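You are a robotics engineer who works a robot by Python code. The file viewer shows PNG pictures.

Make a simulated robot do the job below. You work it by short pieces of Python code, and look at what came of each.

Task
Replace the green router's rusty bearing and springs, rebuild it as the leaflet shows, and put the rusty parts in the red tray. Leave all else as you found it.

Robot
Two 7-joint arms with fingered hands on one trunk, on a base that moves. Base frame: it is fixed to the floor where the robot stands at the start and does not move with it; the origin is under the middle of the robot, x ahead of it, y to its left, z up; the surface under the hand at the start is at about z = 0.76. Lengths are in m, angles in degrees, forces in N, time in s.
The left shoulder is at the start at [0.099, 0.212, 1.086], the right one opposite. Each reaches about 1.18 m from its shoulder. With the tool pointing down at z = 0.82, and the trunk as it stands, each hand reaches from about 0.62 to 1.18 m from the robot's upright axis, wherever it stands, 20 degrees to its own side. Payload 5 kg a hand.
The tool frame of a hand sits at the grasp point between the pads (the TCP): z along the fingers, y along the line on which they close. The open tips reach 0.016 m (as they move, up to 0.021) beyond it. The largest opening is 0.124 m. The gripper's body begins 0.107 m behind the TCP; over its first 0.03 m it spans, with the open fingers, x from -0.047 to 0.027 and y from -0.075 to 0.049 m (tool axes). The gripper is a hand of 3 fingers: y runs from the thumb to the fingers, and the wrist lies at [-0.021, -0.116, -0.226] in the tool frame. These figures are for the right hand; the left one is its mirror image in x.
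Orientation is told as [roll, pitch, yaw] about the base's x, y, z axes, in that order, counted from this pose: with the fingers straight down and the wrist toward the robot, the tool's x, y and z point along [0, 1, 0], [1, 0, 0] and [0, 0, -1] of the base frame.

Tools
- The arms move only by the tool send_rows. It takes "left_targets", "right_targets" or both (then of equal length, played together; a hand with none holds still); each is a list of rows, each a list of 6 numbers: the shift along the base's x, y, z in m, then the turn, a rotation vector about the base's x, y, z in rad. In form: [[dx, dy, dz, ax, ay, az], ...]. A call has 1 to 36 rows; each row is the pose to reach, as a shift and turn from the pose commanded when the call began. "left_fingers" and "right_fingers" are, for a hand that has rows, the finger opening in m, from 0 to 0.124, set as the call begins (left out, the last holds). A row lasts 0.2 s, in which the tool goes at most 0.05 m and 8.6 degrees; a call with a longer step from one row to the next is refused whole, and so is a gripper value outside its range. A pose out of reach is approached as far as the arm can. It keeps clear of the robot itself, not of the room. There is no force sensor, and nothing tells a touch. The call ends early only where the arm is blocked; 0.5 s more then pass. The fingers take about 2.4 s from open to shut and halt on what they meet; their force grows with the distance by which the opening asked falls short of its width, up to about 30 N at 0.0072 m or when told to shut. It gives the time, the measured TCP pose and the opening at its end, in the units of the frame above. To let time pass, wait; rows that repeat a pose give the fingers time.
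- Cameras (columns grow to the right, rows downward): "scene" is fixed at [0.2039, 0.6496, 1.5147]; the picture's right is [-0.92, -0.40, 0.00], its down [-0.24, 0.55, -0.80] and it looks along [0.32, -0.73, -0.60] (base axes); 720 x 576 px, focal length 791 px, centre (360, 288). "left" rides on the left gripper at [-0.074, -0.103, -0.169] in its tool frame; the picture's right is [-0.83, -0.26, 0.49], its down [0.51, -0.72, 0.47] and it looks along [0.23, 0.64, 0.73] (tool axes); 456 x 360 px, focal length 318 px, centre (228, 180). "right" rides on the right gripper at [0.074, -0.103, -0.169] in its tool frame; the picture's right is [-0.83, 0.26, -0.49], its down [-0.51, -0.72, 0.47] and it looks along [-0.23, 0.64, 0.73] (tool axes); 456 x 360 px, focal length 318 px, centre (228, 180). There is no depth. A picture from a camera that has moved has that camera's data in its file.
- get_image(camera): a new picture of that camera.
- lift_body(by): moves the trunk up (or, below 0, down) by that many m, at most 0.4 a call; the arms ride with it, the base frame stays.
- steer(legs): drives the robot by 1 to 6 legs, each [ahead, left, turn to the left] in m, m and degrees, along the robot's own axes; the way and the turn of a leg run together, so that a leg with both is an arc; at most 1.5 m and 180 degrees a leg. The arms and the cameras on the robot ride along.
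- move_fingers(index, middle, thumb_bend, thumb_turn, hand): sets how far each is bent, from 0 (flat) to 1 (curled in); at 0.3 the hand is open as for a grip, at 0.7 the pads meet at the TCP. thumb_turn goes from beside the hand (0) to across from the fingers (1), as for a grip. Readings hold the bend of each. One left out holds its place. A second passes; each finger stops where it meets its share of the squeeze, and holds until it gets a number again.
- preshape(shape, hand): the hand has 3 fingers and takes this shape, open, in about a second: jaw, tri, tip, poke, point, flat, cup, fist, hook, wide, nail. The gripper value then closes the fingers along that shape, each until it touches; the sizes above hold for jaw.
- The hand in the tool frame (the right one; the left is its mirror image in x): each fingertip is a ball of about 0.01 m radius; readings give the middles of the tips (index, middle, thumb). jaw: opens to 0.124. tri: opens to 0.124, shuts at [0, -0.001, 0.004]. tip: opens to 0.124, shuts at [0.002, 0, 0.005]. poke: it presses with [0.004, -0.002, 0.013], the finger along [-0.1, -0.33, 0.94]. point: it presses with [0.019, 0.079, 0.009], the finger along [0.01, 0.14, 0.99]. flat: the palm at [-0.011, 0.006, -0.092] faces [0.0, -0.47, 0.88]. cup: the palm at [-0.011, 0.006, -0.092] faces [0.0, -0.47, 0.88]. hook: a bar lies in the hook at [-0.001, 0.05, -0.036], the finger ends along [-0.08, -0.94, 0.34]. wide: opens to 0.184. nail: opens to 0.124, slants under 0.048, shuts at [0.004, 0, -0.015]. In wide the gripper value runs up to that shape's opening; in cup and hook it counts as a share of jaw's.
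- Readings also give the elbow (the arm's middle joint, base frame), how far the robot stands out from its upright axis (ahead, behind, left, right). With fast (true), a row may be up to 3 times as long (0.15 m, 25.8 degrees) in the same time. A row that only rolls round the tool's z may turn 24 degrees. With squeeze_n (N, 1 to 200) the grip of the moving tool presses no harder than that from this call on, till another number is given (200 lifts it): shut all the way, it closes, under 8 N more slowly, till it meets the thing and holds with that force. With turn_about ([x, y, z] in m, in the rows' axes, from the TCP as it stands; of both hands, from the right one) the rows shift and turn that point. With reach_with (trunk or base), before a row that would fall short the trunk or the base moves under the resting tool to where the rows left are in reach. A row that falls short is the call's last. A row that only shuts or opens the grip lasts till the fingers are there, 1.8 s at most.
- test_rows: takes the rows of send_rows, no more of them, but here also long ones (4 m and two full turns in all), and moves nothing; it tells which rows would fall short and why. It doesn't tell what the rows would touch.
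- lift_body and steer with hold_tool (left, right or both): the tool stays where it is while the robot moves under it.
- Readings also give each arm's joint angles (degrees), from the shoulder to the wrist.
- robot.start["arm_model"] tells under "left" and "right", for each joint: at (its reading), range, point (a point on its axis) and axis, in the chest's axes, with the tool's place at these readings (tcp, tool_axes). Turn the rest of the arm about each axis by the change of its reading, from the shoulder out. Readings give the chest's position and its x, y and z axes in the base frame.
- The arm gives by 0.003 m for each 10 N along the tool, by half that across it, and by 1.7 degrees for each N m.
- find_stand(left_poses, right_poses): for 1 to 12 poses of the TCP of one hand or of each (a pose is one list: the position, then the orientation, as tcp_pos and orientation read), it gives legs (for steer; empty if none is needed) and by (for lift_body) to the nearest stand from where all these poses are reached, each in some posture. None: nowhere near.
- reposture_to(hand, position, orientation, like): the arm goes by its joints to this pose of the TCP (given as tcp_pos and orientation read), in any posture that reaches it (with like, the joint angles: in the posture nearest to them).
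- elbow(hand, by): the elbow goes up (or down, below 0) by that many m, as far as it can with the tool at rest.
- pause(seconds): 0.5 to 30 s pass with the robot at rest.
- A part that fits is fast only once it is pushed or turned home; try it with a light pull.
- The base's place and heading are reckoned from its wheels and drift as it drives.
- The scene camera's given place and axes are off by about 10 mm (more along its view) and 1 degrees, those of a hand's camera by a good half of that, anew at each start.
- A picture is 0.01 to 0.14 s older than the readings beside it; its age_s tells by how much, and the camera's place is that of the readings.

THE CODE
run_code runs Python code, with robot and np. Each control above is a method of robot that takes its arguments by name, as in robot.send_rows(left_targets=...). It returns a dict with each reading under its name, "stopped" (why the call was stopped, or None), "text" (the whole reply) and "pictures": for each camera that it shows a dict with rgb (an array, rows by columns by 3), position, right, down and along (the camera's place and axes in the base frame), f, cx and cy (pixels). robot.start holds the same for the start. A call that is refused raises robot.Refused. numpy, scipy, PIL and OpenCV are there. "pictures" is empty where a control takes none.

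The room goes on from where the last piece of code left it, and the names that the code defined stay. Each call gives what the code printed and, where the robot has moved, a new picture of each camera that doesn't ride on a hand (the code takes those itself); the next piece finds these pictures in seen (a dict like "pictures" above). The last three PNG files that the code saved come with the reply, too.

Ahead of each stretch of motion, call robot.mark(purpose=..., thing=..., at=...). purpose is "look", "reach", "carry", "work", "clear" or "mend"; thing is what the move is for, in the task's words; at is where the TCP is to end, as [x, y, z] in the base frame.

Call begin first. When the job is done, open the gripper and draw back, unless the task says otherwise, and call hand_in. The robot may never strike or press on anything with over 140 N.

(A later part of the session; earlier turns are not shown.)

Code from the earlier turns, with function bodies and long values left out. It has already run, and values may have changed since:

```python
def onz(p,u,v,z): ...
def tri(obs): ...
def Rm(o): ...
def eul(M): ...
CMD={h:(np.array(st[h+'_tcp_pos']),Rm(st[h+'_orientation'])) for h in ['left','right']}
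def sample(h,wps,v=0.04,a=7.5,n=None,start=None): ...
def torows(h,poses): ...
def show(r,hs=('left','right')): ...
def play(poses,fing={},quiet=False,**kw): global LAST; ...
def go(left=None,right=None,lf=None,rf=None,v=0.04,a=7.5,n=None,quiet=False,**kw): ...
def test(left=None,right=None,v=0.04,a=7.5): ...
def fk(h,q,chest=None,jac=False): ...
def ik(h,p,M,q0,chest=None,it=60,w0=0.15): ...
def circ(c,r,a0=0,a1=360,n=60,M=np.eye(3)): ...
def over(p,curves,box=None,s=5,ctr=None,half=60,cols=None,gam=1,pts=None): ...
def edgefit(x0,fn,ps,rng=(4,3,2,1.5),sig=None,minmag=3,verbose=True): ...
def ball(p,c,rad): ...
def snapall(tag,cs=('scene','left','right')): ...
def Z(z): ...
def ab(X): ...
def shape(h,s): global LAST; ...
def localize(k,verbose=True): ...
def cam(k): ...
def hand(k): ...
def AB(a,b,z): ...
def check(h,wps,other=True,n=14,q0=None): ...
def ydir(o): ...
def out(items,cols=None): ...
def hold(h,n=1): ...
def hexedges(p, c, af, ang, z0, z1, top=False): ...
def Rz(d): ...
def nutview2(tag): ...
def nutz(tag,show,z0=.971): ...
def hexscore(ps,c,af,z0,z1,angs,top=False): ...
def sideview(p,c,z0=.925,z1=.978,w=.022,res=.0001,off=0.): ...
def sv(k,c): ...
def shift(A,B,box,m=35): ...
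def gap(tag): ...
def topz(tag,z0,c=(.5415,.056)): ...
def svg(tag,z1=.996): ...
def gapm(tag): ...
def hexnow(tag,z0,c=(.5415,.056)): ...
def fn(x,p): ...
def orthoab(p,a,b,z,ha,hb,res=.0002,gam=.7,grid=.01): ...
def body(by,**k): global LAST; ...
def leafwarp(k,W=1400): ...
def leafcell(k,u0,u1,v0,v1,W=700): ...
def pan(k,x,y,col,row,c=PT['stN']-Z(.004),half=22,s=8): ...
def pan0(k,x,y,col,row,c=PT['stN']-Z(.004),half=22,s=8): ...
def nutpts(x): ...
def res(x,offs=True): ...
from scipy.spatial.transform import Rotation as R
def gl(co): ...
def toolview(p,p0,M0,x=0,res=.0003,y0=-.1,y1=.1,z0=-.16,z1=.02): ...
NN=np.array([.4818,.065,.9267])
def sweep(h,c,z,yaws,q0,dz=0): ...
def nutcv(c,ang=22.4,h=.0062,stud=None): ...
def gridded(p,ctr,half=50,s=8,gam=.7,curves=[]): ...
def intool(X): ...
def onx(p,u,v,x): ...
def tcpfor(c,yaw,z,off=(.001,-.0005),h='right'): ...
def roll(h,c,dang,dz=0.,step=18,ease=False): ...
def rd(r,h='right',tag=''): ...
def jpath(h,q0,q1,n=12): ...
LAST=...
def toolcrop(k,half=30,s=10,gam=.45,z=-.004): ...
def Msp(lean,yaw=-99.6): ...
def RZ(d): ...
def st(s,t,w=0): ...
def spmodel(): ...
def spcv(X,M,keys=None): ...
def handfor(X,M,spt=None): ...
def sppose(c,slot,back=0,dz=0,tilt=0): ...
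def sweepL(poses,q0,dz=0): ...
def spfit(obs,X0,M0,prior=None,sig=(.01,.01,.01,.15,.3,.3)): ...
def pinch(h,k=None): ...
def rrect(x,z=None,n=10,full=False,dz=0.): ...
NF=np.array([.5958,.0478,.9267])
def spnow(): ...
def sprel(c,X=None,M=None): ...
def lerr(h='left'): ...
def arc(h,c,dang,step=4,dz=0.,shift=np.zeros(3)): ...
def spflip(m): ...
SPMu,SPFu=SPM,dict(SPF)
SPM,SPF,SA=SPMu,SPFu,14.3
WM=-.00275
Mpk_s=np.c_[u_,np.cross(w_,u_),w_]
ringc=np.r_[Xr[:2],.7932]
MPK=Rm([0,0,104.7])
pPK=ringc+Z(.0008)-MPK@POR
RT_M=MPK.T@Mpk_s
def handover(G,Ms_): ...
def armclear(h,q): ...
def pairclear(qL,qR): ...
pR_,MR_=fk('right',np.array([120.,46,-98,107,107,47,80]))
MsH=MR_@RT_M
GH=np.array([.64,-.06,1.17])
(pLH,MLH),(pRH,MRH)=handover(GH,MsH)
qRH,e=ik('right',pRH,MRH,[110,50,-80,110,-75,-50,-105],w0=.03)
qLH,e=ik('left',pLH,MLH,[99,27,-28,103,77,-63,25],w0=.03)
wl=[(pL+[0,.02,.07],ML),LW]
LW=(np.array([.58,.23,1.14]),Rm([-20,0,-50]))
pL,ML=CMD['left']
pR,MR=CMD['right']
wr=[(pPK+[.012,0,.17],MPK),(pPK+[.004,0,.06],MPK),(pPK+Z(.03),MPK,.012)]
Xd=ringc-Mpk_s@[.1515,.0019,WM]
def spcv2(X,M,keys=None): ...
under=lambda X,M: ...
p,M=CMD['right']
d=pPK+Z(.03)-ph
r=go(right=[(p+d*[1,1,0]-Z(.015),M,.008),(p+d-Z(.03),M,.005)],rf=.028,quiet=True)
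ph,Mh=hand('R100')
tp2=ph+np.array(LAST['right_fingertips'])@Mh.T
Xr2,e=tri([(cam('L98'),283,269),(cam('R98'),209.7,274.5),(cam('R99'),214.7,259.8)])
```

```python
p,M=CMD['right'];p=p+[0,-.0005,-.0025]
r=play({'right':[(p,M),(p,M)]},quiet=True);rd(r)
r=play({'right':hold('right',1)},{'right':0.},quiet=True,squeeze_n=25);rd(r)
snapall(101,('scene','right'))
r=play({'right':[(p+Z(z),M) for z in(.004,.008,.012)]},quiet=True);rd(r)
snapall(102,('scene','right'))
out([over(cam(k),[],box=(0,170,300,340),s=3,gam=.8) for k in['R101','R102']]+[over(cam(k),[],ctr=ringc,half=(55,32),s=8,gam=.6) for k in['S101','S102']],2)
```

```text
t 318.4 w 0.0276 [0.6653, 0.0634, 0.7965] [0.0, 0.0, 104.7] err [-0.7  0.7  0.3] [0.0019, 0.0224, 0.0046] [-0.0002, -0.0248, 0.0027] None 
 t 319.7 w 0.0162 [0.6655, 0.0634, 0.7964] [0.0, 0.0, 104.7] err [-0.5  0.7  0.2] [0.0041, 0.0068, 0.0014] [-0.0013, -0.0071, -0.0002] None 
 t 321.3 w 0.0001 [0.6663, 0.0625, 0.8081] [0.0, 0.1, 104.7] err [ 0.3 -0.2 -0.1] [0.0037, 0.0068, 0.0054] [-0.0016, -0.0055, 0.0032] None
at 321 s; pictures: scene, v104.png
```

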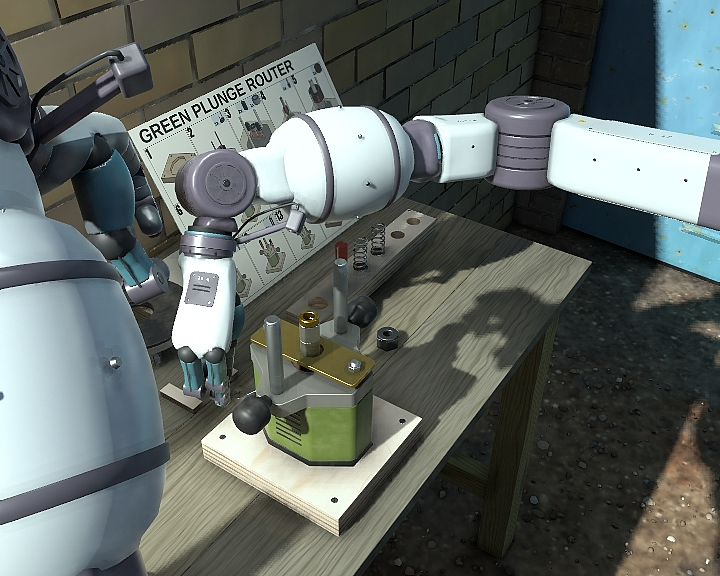

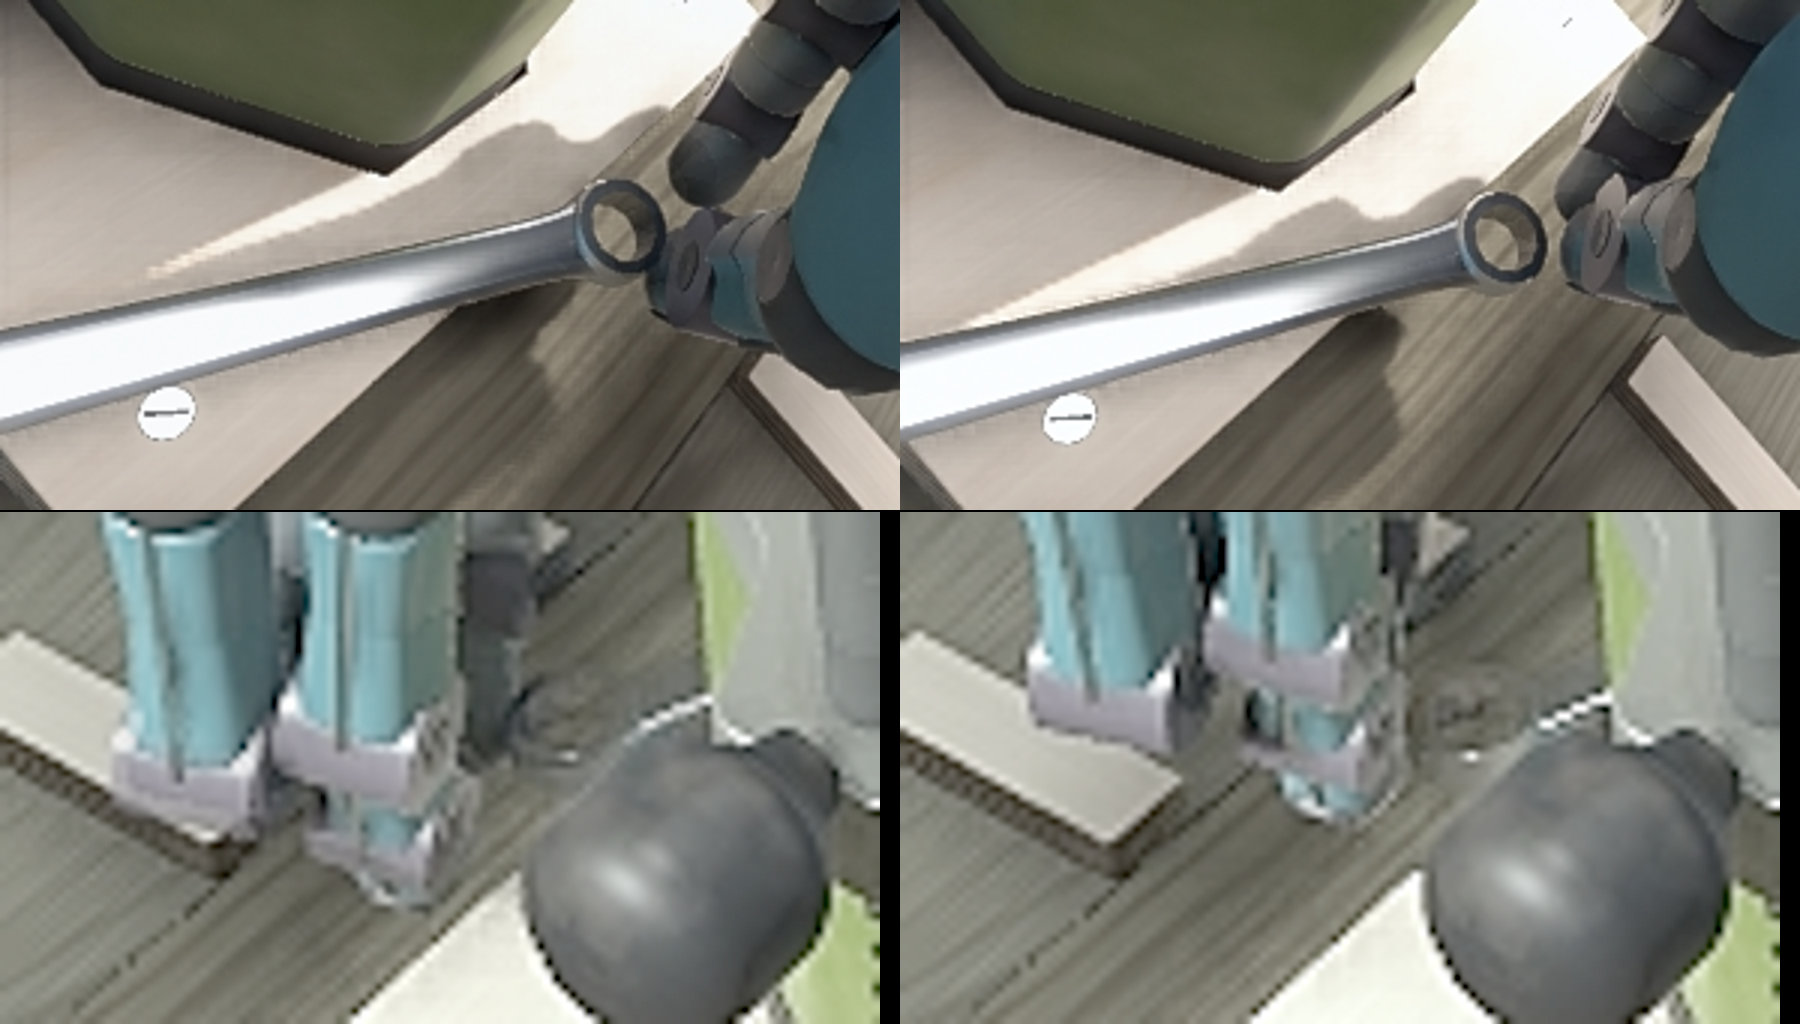

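```python
for k,(x,y) in {'R101':(622,226),'R102':(1503-900,238)}.items():
    X=onz(cam(k),x/3,170+y/3,.7974);print(k,X,ab(X))
Xr=onz(cam('R102'),603/3,170+238/3,.7974)
out([orthoab(cam('R102'),.60,.12,.7945,.075,.075,res=.00015,gam=.9),orthoab(cam('R99'),.60,.12,.7905,.075,.075,res=.00015,gam=.9)],2)
```

```text
R101 [0.6494 0.0479 0.7974] [0.6304 0.1633 0.7974]
R102 [0.6471 0.0473 0.7974] [0.6283 0.1622 0.7974]
at 321 s; pictures: v105.png
```

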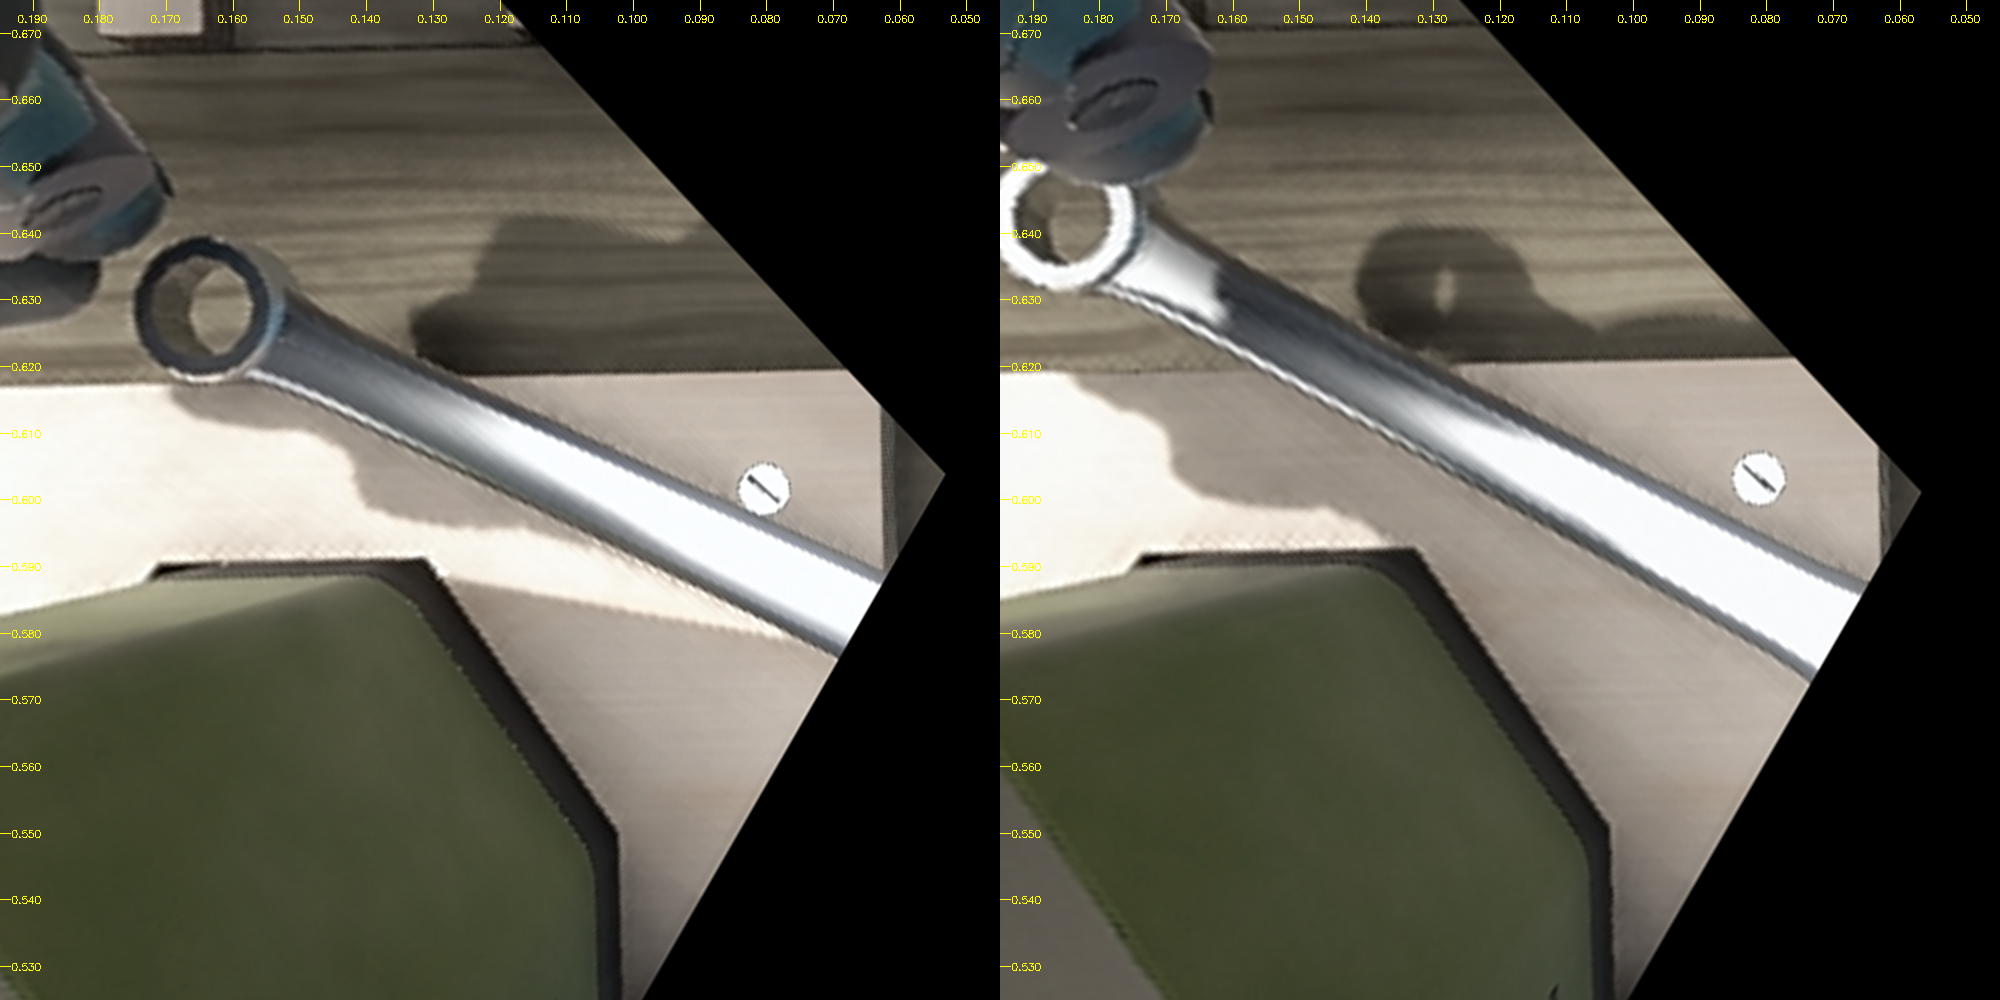

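```python
def rpose(c,th,lev=.1515,z=.9275,lean=0):
    M=Rm([0,0,th+90]);M=R.from_rotvec(M[:,1]*np.radians(lean)).as_matrix()@M
    return np.r_[c[:2],z]+lev*RZ(th)[:,0],M
q=np.array(LAST['right_joint angles'])
for nm,c,ths in(('F',NF,(60,40,20,0,-20,-40,-60)),('N',NN,(-88,-110,-130,-150,-160,-170,-180))):
    for th in ths:
        p,M=rpose(c,th);q,e=ik('right',p,M,q,it=100,w0=.08);print(nm,th,p.round(3),round(e,4),q.round(),round(armclear('right',q),3))
def testw(h,wps,n=30):
    ps=sample(h,wps,n=n);r=robot.test_rows(**{h+'_targets':torows(h,ps)});print(r['text'].split('fingertips at')[0][:700]);return ps
ps=testw('right',[(CMD['right'][0]+Z(.2),CMD['right'][1]),(np.array([.6,-.15,1.0]),Rm([0,0,40]))]+[rpose(NN,t) for t in(-90,-120,-150,-165,-180)],n=36)
print([(i+1,round(eul(M)[2]-90)) for i,(p,M) in enumerate(ps)][-14:])
```

```text
F 60 [0.672 0.179 0.928] 0.0 [ 133.   -2.  -91.   44.  132. -101.  -99.] 0.069
F 40 [0.712 0.145 0.928] 0.0 [129.   3. -82.  47. 123. -94. -83.] 0.087
F 20 [0.738 0.1   0.928] 0.0 [125.  11. -75.  56. 114. -86. -65.] 0.122
F 0 [0.747 0.048 0.928] 0.0 [122.  20. -71.  67. 105. -78. -45.] 0.135
F -20 [ 0.738 -0.004  0.928] 0.0 [120.  30. -70.  81.  95. -71. -22.] 0.136
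F -40 [ 0.712 -0.05   0.928] 0.0 [120.  38. -71.  94.  83. -68.   5.] 0.115
F -60 [ 0.672 -0.083  0.928] 0.0 [121.  44. -73. 106.  71. -72.  32.] 0.095
N -88 [ 0.487 -0.086  0.928] 0.0 [137.  49. -89. 136.  64. -88.  85.] 0.058
N -110 [ 0.43  -0.077  0.928] 0.0 [ 150.   41. -100.  141.   73.  -98.  118.] 0.085
N -130 [ 0.384 -0.051  0.928] 0.0 [ 156.   29. -104.  140.   88. -103.  147.] 0.113
N -150 [ 0.351 -0.011  0.928] 0.0 [ 162.   17. -106.  135.  105. -100.  169.] 0.124
N -160 [0.339 0.013 0.928] 0.0374 [ 168.    9. -112.  131.  115.  -92.  170.] 0.121
N -170 [0.333 0.039 0.928] 0.0851 [ 168.    4. -115.  126.  125.  -88.  170.] 0.118
N -180 [0.33  0.065 0.928] 0.1245 [ 168.   -1. -118.  122.  134.  -84.  170.] 0.124
right hand would fall short: row 33, 34 (row 33: joint 1, 7 at its end (1 is at the shoulder); short by 0.017 m and 6.0 degrees; another posture of the arm reaches the last pose; with reach_with the robot looks for a place from which the rows are in reach)
right 
[(23, -98), (24, -104), (25, -111), (26, -117), (27, -124), (28, -131), (29, -137), (30, -144), (31, -151), (32, -157), (33, -164), (34, -170), (35, -177), (36, -180)]
at 321 s; pictures: scene
```

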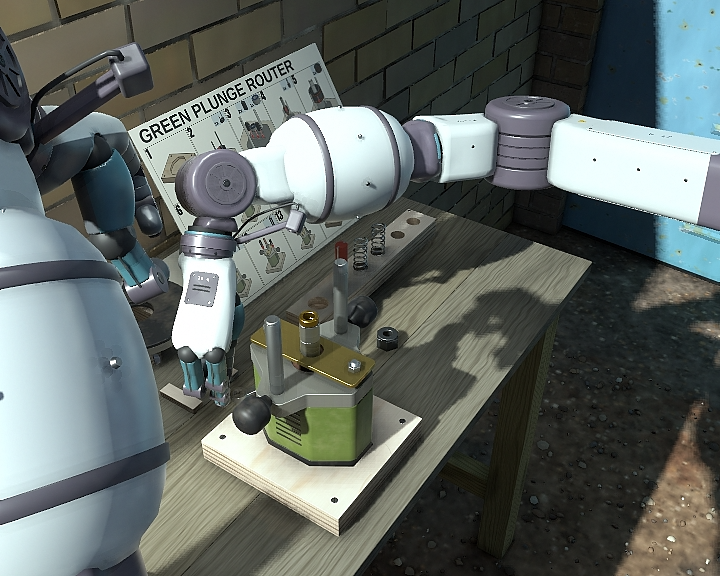

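```python
IT=np.array([.0019,.0224,.0046]);rc0=AB(.6295,.1625,.8042)
p,M=CMD['right'];M1=Rm([0,0,110])
ph,Mh=hand('R102');e=ph-p;print(e)
robot.mark(purpose='mend',thing='fallen spanner',at=[float(x) for x in rc0-M1@IT])
r=go(right=[(p+Z(.012),M,.006),(rc0+Z(.009)-M1@IT,M1,.01),(rc0-M1@IT,M1,.004)],rf=.028,quiet=True);rd(r)
snapall(103,('scene','right'));ph,Mh=hand('R103');tp2=ph+np.array(LAST['right_fingertips'])@Mh.T;print(tp2[0],ab(tp2[0]),'want',rc0)
rcv=[circ(np.r_[rc0[:2],.7974],r_) for r_ in(.007,.0103)]
out([over(cam('R103'),rcv+[ball(cam('R103'),tp2[0],.0093)],box=(100,150,300,300),s=5,gam=.7),over(cam('S103'),rcv,ctr=rc0,half=40,s=8,gam=.6)],2)
```

```text
[-0.0027  0.0005 -0.0006]
 t 323.6 w 0.027 [0.6578, 0.0269, 0.8109] [0.1, -0.1, 110.0] err [-0.1 -0.   2.1] [0.0021, 0.0233, 0.0043] [0.0005, -0.0246, 0.0037] None 
[0.649  0.0487 0.8061] [0.6299 0.164  0.8061] want [0.6484 0.0473 0.8042]
at 324 s; pictures: scene, v106.png
```

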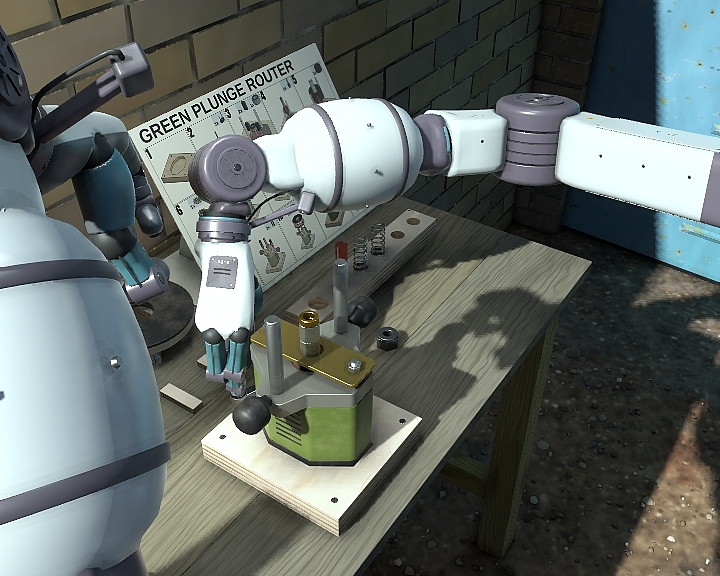

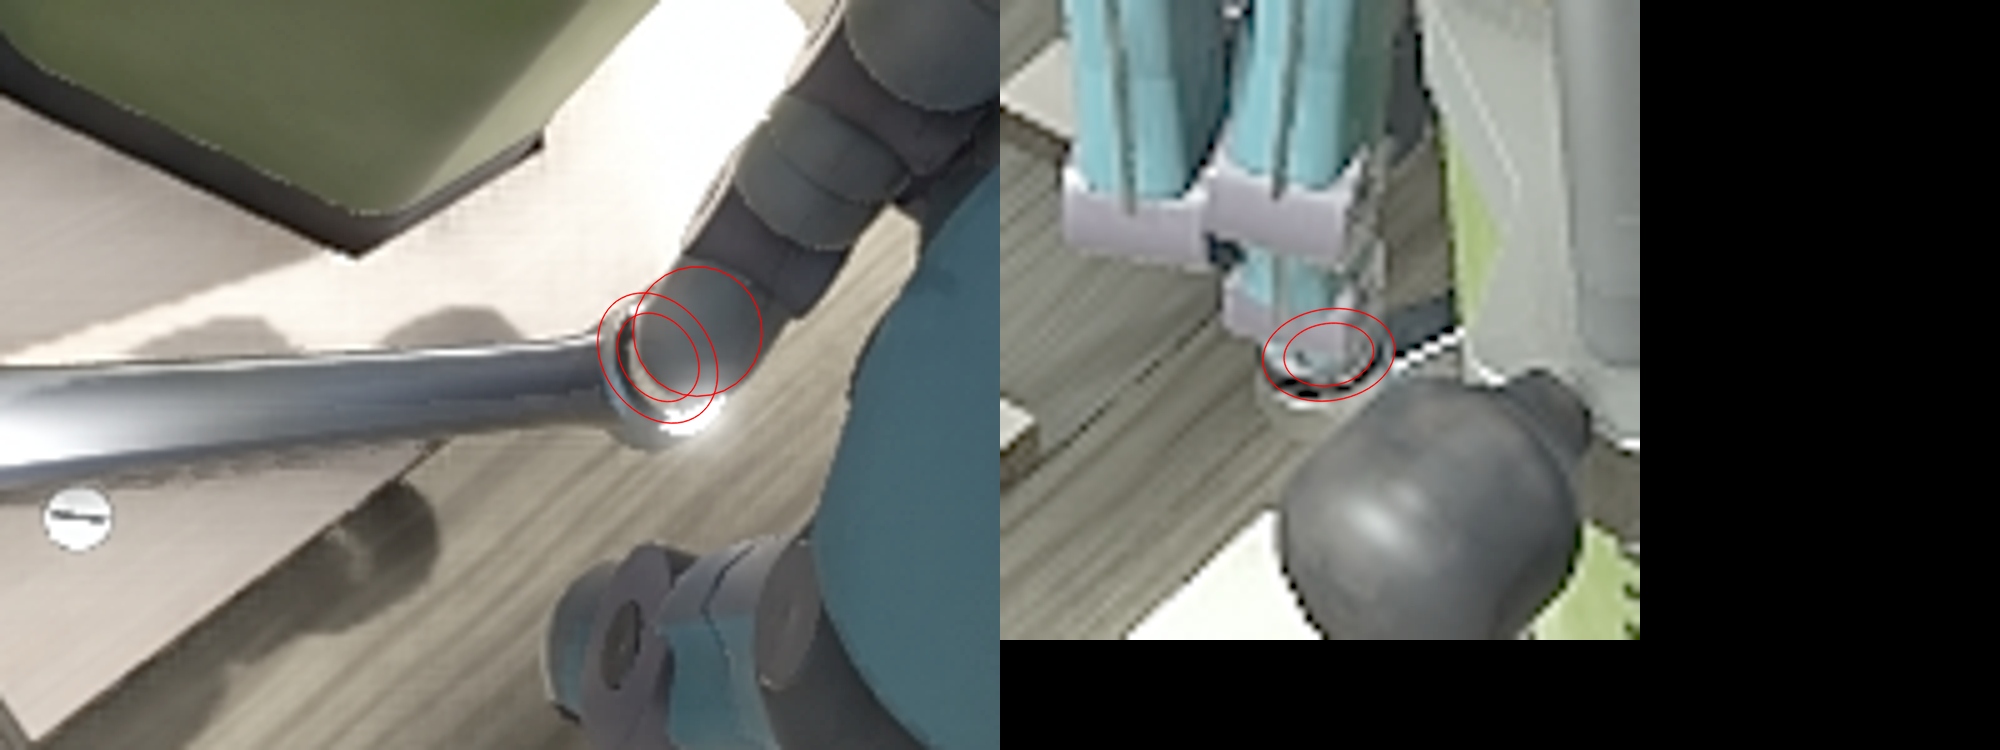

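```python
Bp=np.array([.5843,.063])
def dragpose(az,rad,z):
    c=AB(*(Bp+rad*np.array([np.cos(np.radians(az)),np.sin(np.radians(az))])),z);M=Rm([0,0,110+(65.5-az)*.7]);return c-M@IT,M
r=play({'right':[dragpose(a_,.1093+.002*i/4,.8032) for i,a_ in enumerate((64.5,62,59.5,57,55))]},quiet=True);rd(r)
snapall(104,('scene','right'));ph,Mh=hand('R104');tp2=ph+np.array(LAST['right_fingertips'])@Mh.T;print(tp2[0],ab(tp2[0]))
rcv=[circ(np.r_[tp2[0][:2],.7974],r_) for r_ in(.007,.0103)]
out([over(cam('R104'),rcv+[ball(cam('R104'),tp2[0],.0093)],box=(0,130,300,300),s=4,gam=.7),over(cam('S104'),rcv,ctr=rc0,half=40,s=8,gam=.6)],1)
```

```text
t 325.1 w 0.0295 [0.6757, 0.0182, 0.8091] [0.1, -0.4, 117.6] err [-1.5  1.4  1.3] [0.0012, 0.0243, 0.005] [0.0005, -0.0246, 0.0037] None 
[0.663  0.0394 0.803 ] [0.6453 0.1573 0.803 ]
at 325 s; pictures: scene, v107.png
```

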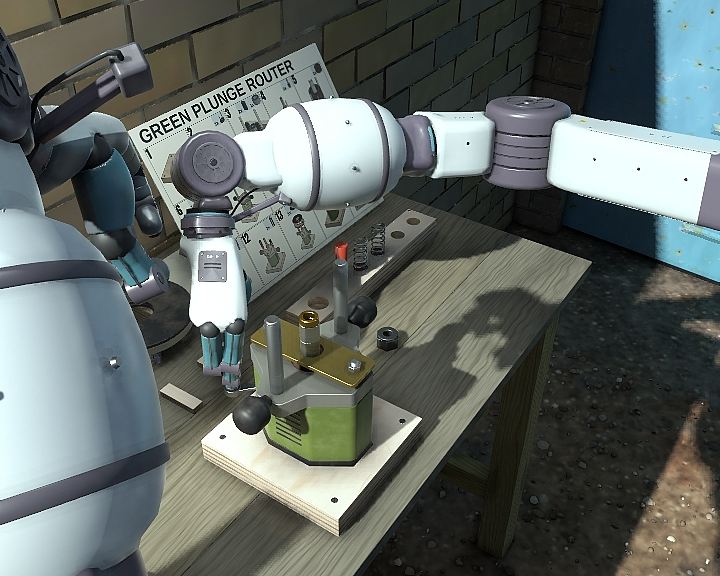

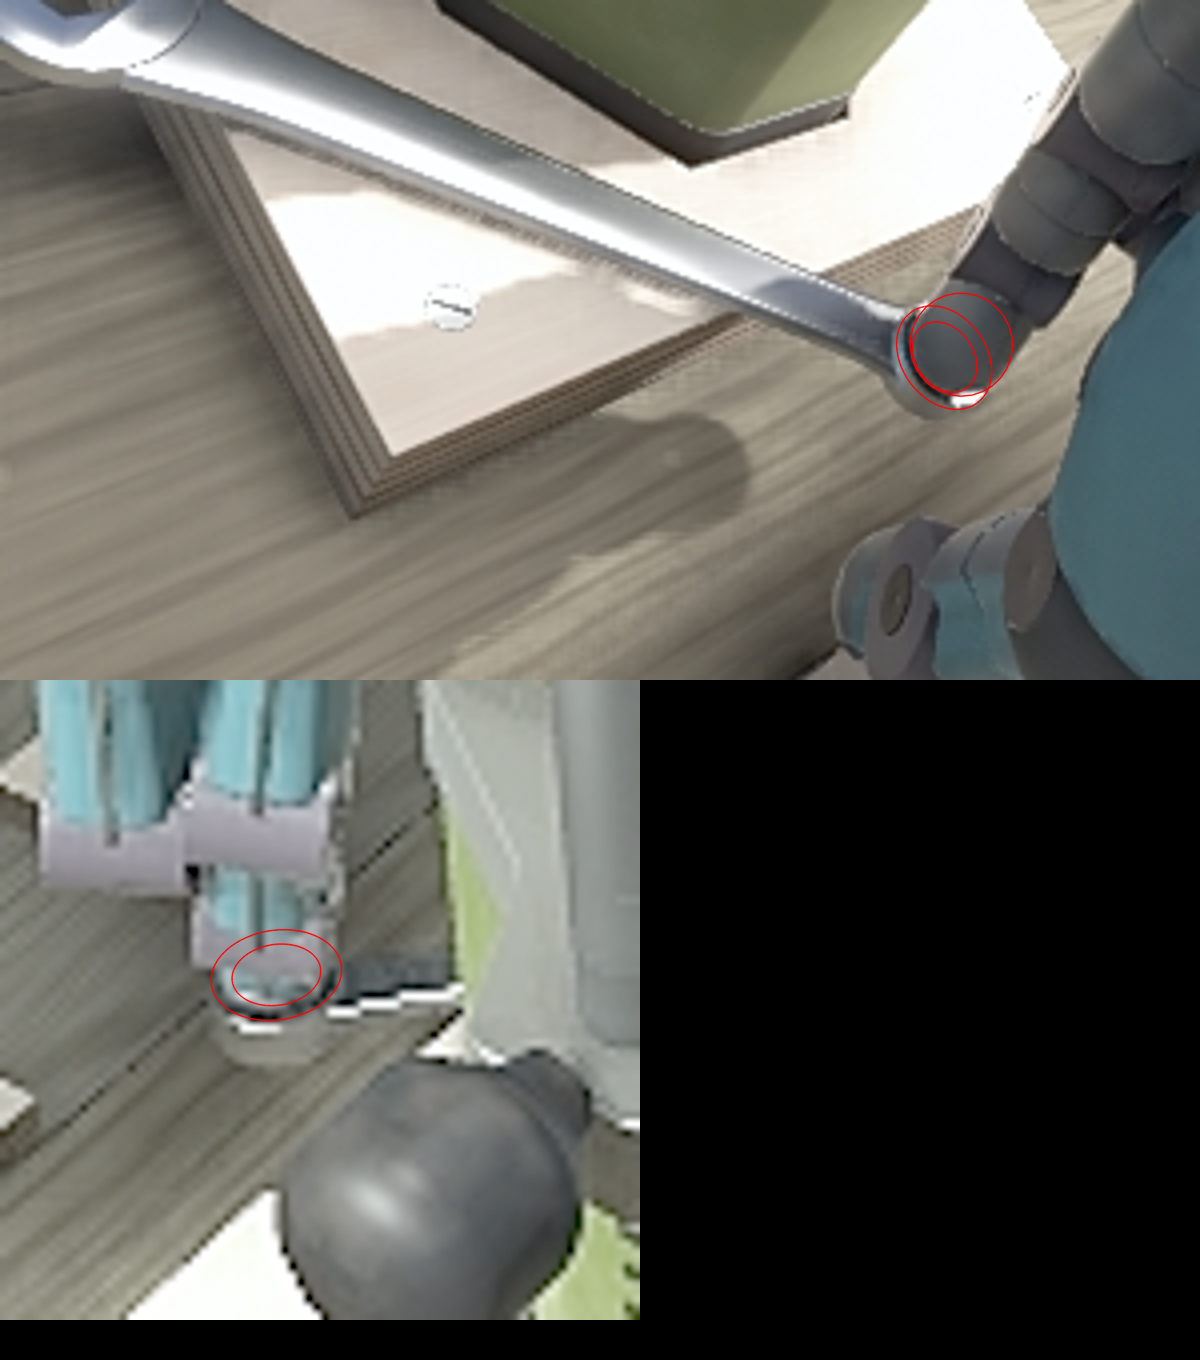

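```python
out([orthoab(cam('R104'),.60,.105,.798,.075,.08,res=.00015,gam=.9),over(cam('R104'),[],box=(0,0,456,360),s=2)],2)
```

```text
at 325 s; pictures: none, as the robot has not moved
```

View /workdir/runs/start0/v108.png

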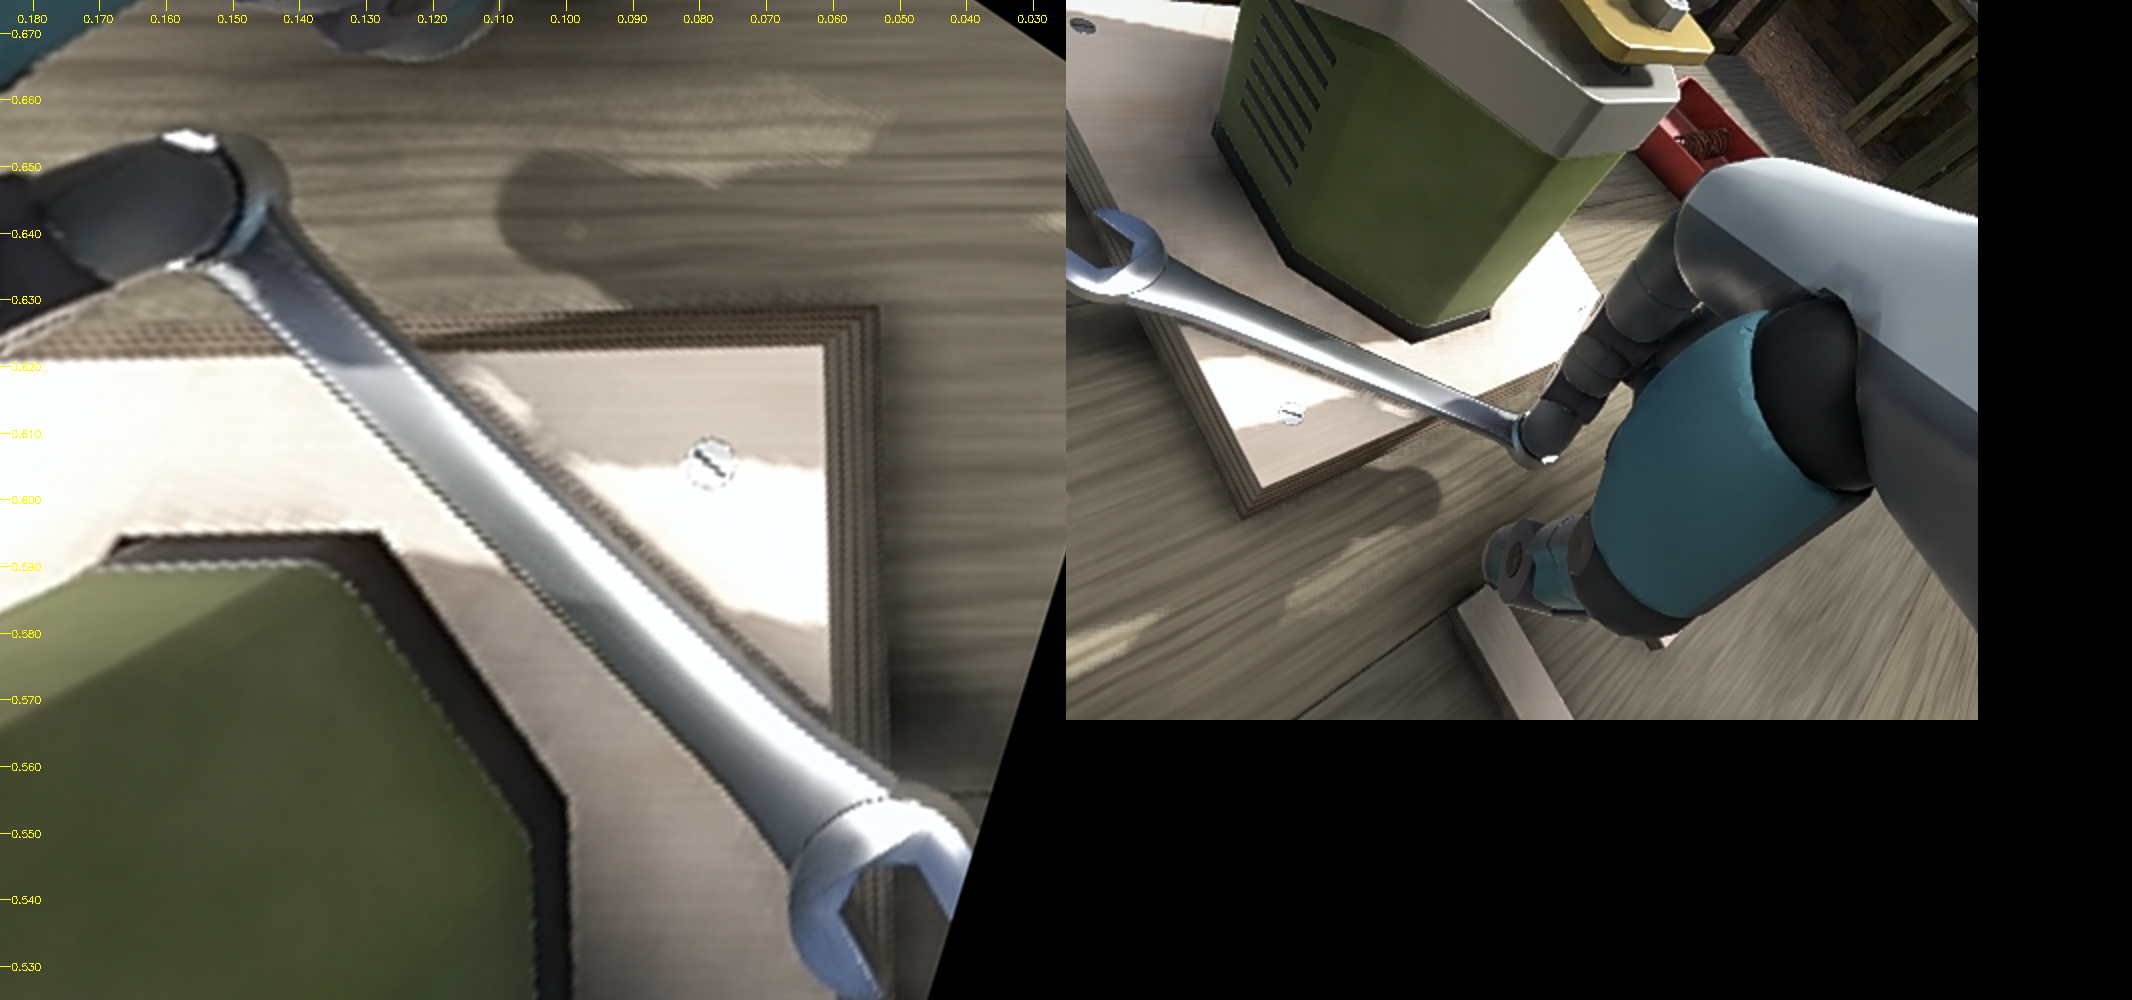

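```python
p,M=CMD['right'];d=AB(.661,.168,0)-AB(.6453,.1573,0);M2=Rm([0,0,122]);c0=p+M@IT
ps=[(c0+d*s+Z(.0005*s)-Rm([0,0,117.4+4.6*s])@IT,Rm([0,0,117.4+4.6*s])) for s in(.15,.4,.65,.88,1.)]
ps+=[(ps[-1][0]+Z(z),M2) for z in(.004,.014,.028)]
r=play({'right':ps},quiet=True);rd(r)
snapall(105,('scene','right'))
out([orthoab(cam('R105'),.61,.12,.7955,.075,.08,res=.00017,gam=.9),over(cam('R105'),[],box=(0,0,456,360),s=2)],2)
```

```text
t 327.2 w 0.0273 [0.694, 0.0258, 0.8381] [0.3, -0.1, 121.7] err [-2.1  0.3  1.8] [0.0017, 0.0234, 0.0053] [0.0005, -0.0246, 0.0037] None
at 327 s; pictures: scene, v109.png
```

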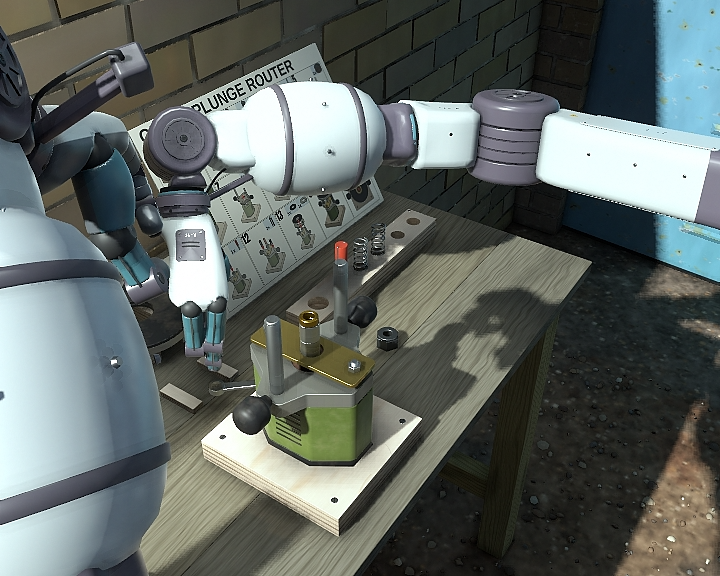

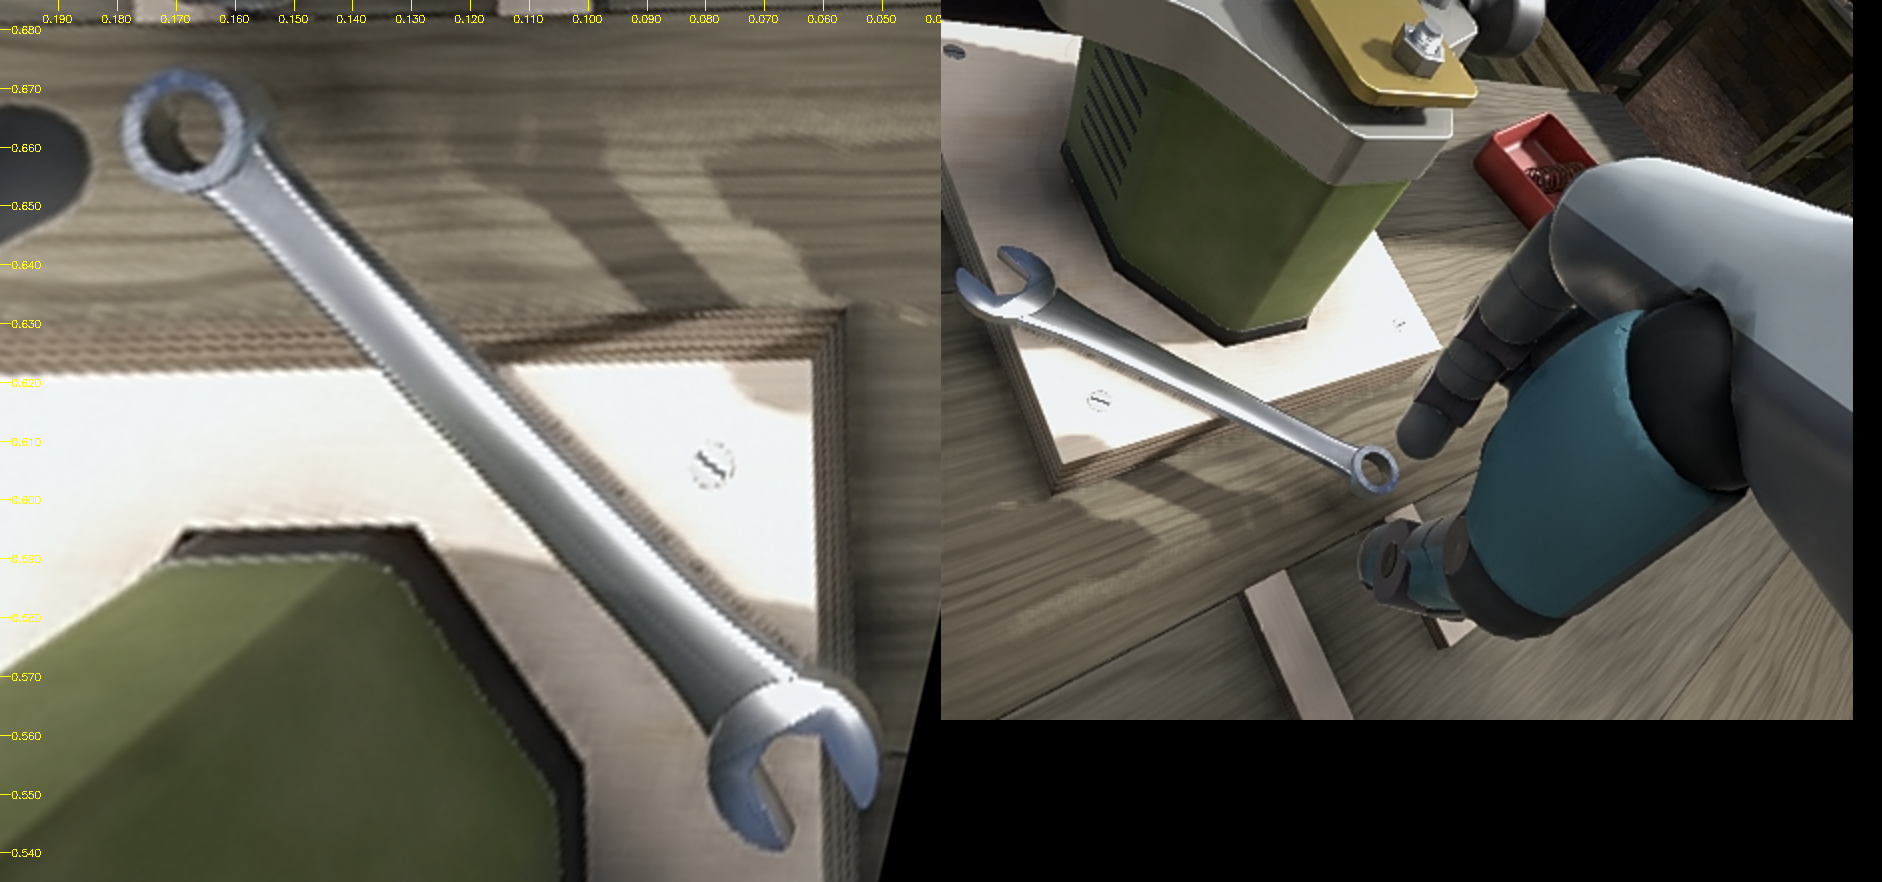

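```python
SPM=spflip(SPMu);SPF=spflip(SPFu);SA=-14.3
SPF['ring']=np.array([.1515,-.0019,.0012])
Xr=onz(cam('R105'),(1375.5-941)/2,468/2,.7972);Xa=onz(cam('R105'),(1033-941)/2,286/2,.7963);print(Xr,ab(Xr),Xa,ab(Xa),np.linalg.norm(Xr-Xa))
Xs,Ms=AB(.5555,.0635,.7963),RZ(33.6)
fn=lambda x,p:[np.array([x[0],x[1],.7963])+SPM[k]@RZ(np.degrees(x[2])).T for k in('hl','ol','wr','ring','hr')]
x=edgefit([Xs[0],Xs[1],np.radians(33.6)],fn,[cam('R105')],rng=(3,2,1.5));Xs,Ms=np.array([x[0],x[1],.7963]),RZ(np.degrees(x[2]));print(np.degrees(x[2]),ab(Xs),ab(Xs+Ms@SPF['ring']))
out([over(cam('R105'),spcv(Xs,Ms),box=(0,100,260,270),s=6,gam=.9)])
```

```text
[0.6817 0.0462 0.7972] [0.6624 0.1674 0.7972] [ 0.5624 -0.029   0.7963] [0.5585 0.072  0.7963] 0.14104356190620412
fit [ 0.5572 -0.0346  0.5752] [(52, np.float64(0.36))]
32.95590944921866 [0.5544 0.0656 0.7963] [0.666  0.168  0.7975]
at 327 s; pictures: v110.png
```

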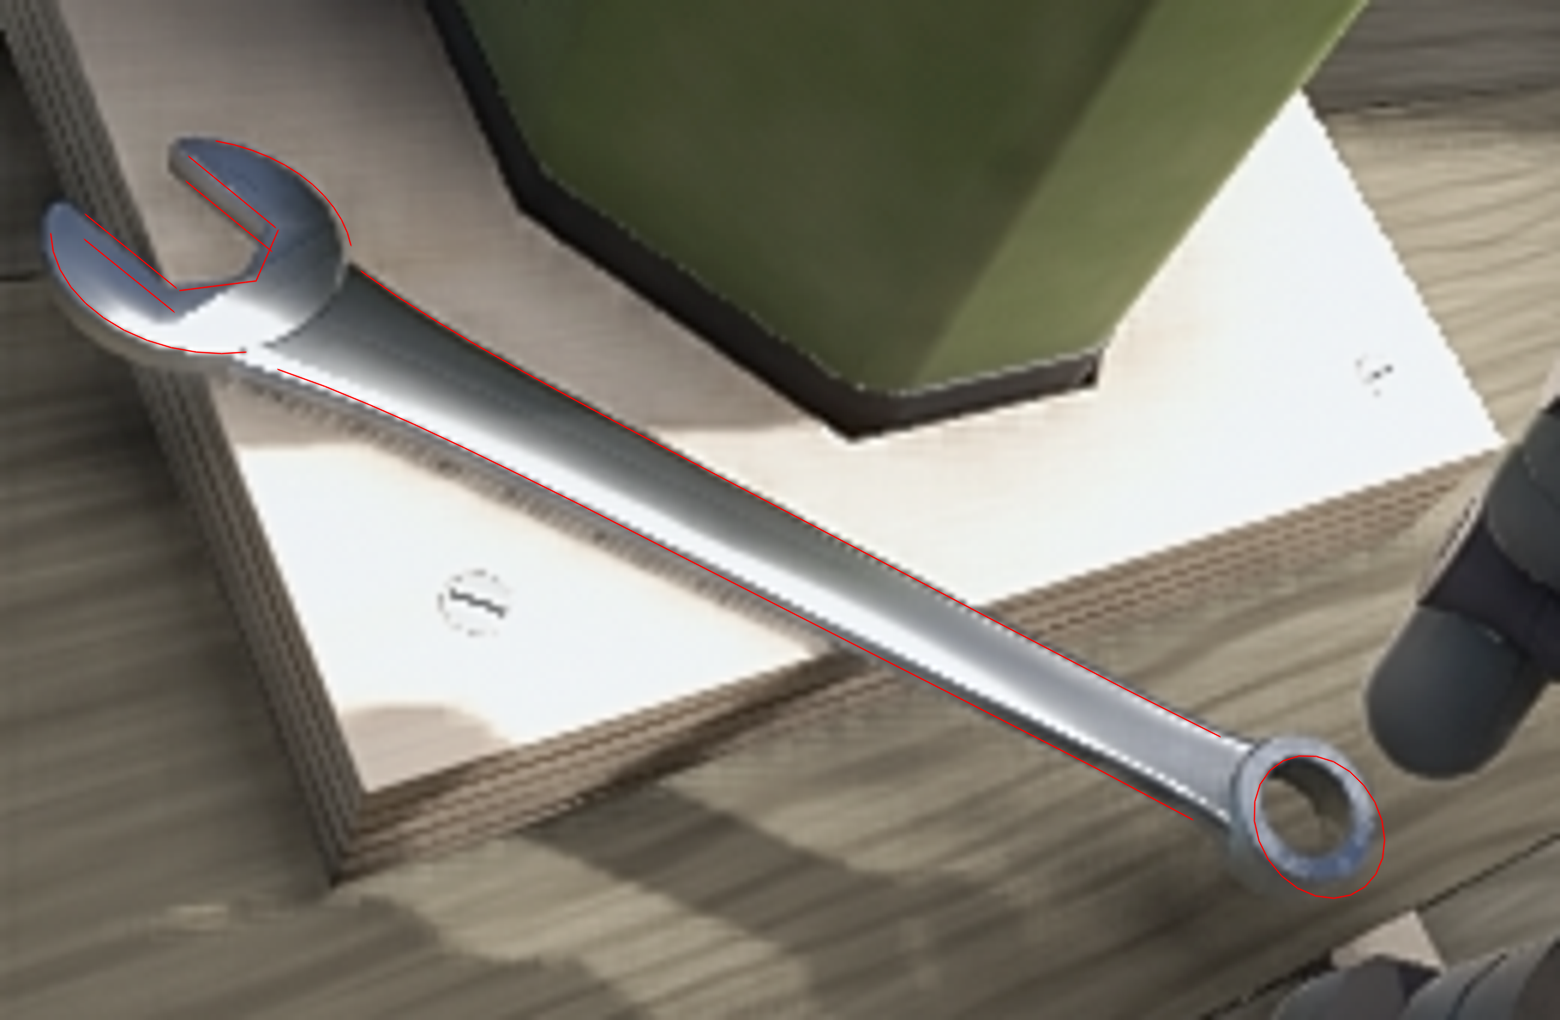

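```python
pk=lambda x,y,z:onz(cam('R105'),x/6,100+y/6,z)
t1,c1,t2,c2,ap=[pk(*q,.7960) for q in((178,148),(268,232),(69,205),(175,290),(247,277))]
d1,d2=c1-t1,c2-t2;sd=(d1/np.linalg.norm(d1)+d2/np.linalg.norm(d2));sd/=np.linalg.norm(sd);saz=np.degrees(np.arctan2(sd[1],sd[0]))
seat=(c1+c2)/2-.0039*sd;Xr=pk(1303,808,.7975);d=Xr-seat;haz=np.degrees(np.arctan2(d[1],d[0]))
print('slot az',saz,'width',np.cross(sd,c1-c2)[2],'len',np.linalg.norm(d1),np.linalg.norm(d2),'apex',(ap-seat)@sd,'ring',np.linalg.norm(d[:2]),'handle az',haz,saz-haz)
for q in((560,375),(900,565),(1200,728)): print('upper',((pk(*q,.7950)-seat)@RZ(haz)).round(4))
for q in((480,468),(850,655),(1180,808)): print('lower (bottom edge)',((pk(*q,.7925)-seat)@RZ(haz)).round(4))
```

```text
slot az 16.730939014500752 width 0.012811268549720152 len 0.013996828126701985 0.014390438639431371 apex 0.007013822405553879 ring 0.14888885205432806 handle az 32.84537067316772 -16.11443165866697
upper [ 0.0404  0.0072 -0.001 ]
upper [ 0.0873  0.0058 -0.001 ]
upper [ 0.1324  0.0052 -0.001 ]
lower (bottom edge) [ 0.0388 -0.0078 -0.0035]
lower (bottom edge) [ 0.087  -0.0076 -0.0035]
lower (bottom edge) [ 0.1341 -0.0056 -0.0035]
at 327 s; pictures: none, as the robot has not moved
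```

```python
SA=15.
def spmodel():
    t=np.linspace(0,1,8);o={}
    o['wl']=st(3.6-13.5*t,6.6+0*t,-.3);o['wr']=st(3.6-13.5*t,-6.6+0*t,-.3)
    o['wlb']=st(3.6-13.5*t,6.6+0*t,-5.2);o['wrb']=st(3.6-13.5*t,-6.6+0*t,-5.2)
    o['bl']=st(7.5-3.7*t,6.6*t,-.3);o['br']=st(7.5-3.7*t,-6.6*t,-.3)
    a=np.radians(np.linspace(30,132,12));o['ol']=st(.6+14.8*np.cos(a),14.6*np.sin(a),-.6);a=np.radians(np.linspace(52,132,12));o['or']=st(.6+14.8*np.cos(a),-14.6*np.sin(a),-.6)
    u=np.array([15,20,25,30,36,43,50,60,80,100,120,133,139]);hw=np.array([9.2,8.3,7.7,7.3,7.,6.8,6.6,6.5,6.2,5.9,5.7,5.9,6.6])
    o['hl']=np.c_[u,hw,0*u-1.4]*1e-3;o['hr']=np.c_[u,-hw,0*u-1.4]*1e-3
    o['ring']=circ([.1495,0,.0012],.0103,n=24)
    return o
SPMu=spmodel();SPFu={'tl':st(-10.5,7.2,-.8)[0],'tr':st(-10.5,-7.2,-.8)[0],'apex':st(7.2,0,-.3)[0],'ring':np.array([.1495,0,.0012]),'cl':st(3.9,6.6,-.3)[0],'cr':st(3.9,-6.6,-.3)[0]}
SPM=spflip(SPMu);SPF=spflip(SPFu);SA=-15.
Xs,Ms=np.r_[seat[:2],.7963]+RZ(haz)@[-.0003,0,0],RZ(haz)
UC=.140;MG=Rm([0,0,haz+90]);pG=Xs+Ms@[UC,0,0];pG[2]=.7925+.005;pG=pG-MG@[0,.0005,0];print(pG)
robot.mark(purpose='reach',thing='fallen spanner',at=[float(x) for x in pG])
shape('right','tri')
r=go(right=[(pG+Z(.04),MG)],rf=.027,n=3,quiet=True)
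r=play({'right':hold('right',1)},{'right':.027},quiet=True);rd(r)
r=go(right=[(pG+Z(.016),MG)],v=.008,quiet=True);rd(r);print(r['right_fingertips'])
snapall(106,('scene','right'));ph,Mh=hand('R106');tp2=ph+np.array(LAST['right_fingertips'])@Mh.T;print(((tp2-Xs)@Ms).round(4),ph-pG)
out([over(cam('R106'),spcv(Xs,Ms)+[ball(cam('R106'),t,.0095) for t in tp2],box=(0,100,320,330),s=5,gam=.9)])
```

```text
[0.6746 0.0401 0.7975]
right tri 0.1131 [[0.0114, 0.0709, 0.004], [-0.0138, 0.0627, 0.0048], [0.0005, -0.0716, 0.0017]]
 t 330.3 w 0.03 [0.674, 0.0408, 0.8388] [0.2, -0.1, 122.7] err [-0.6  0.7  1.3] [0.0116, 0.0213, 0.0041] [0.0012, -0.0229, 0.0027] None 
 t 331.7 w 0.0271 [0.6722, 0.0416, 0.8148] [0.2, -0.1, 122.8] err [-2.4  1.5  1.3] [0.0125, 0.0226, 0.005] [0.0006, -0.0239, 0.0031] None 
[[0.0125, 0.0226, 0.005], [-0.0126, 0.0229, 0.0048], [0.0006, -0.0239, 0.0031]]
[[ 0.1266  0.0247  0.0127]
 [ 0.1517  0.025   0.0128]
 [ 0.1385 -0.0218  0.0145]] [-0.0022  0.0017  0.0164]
at 332 s; pictures: scene, v111.png
```

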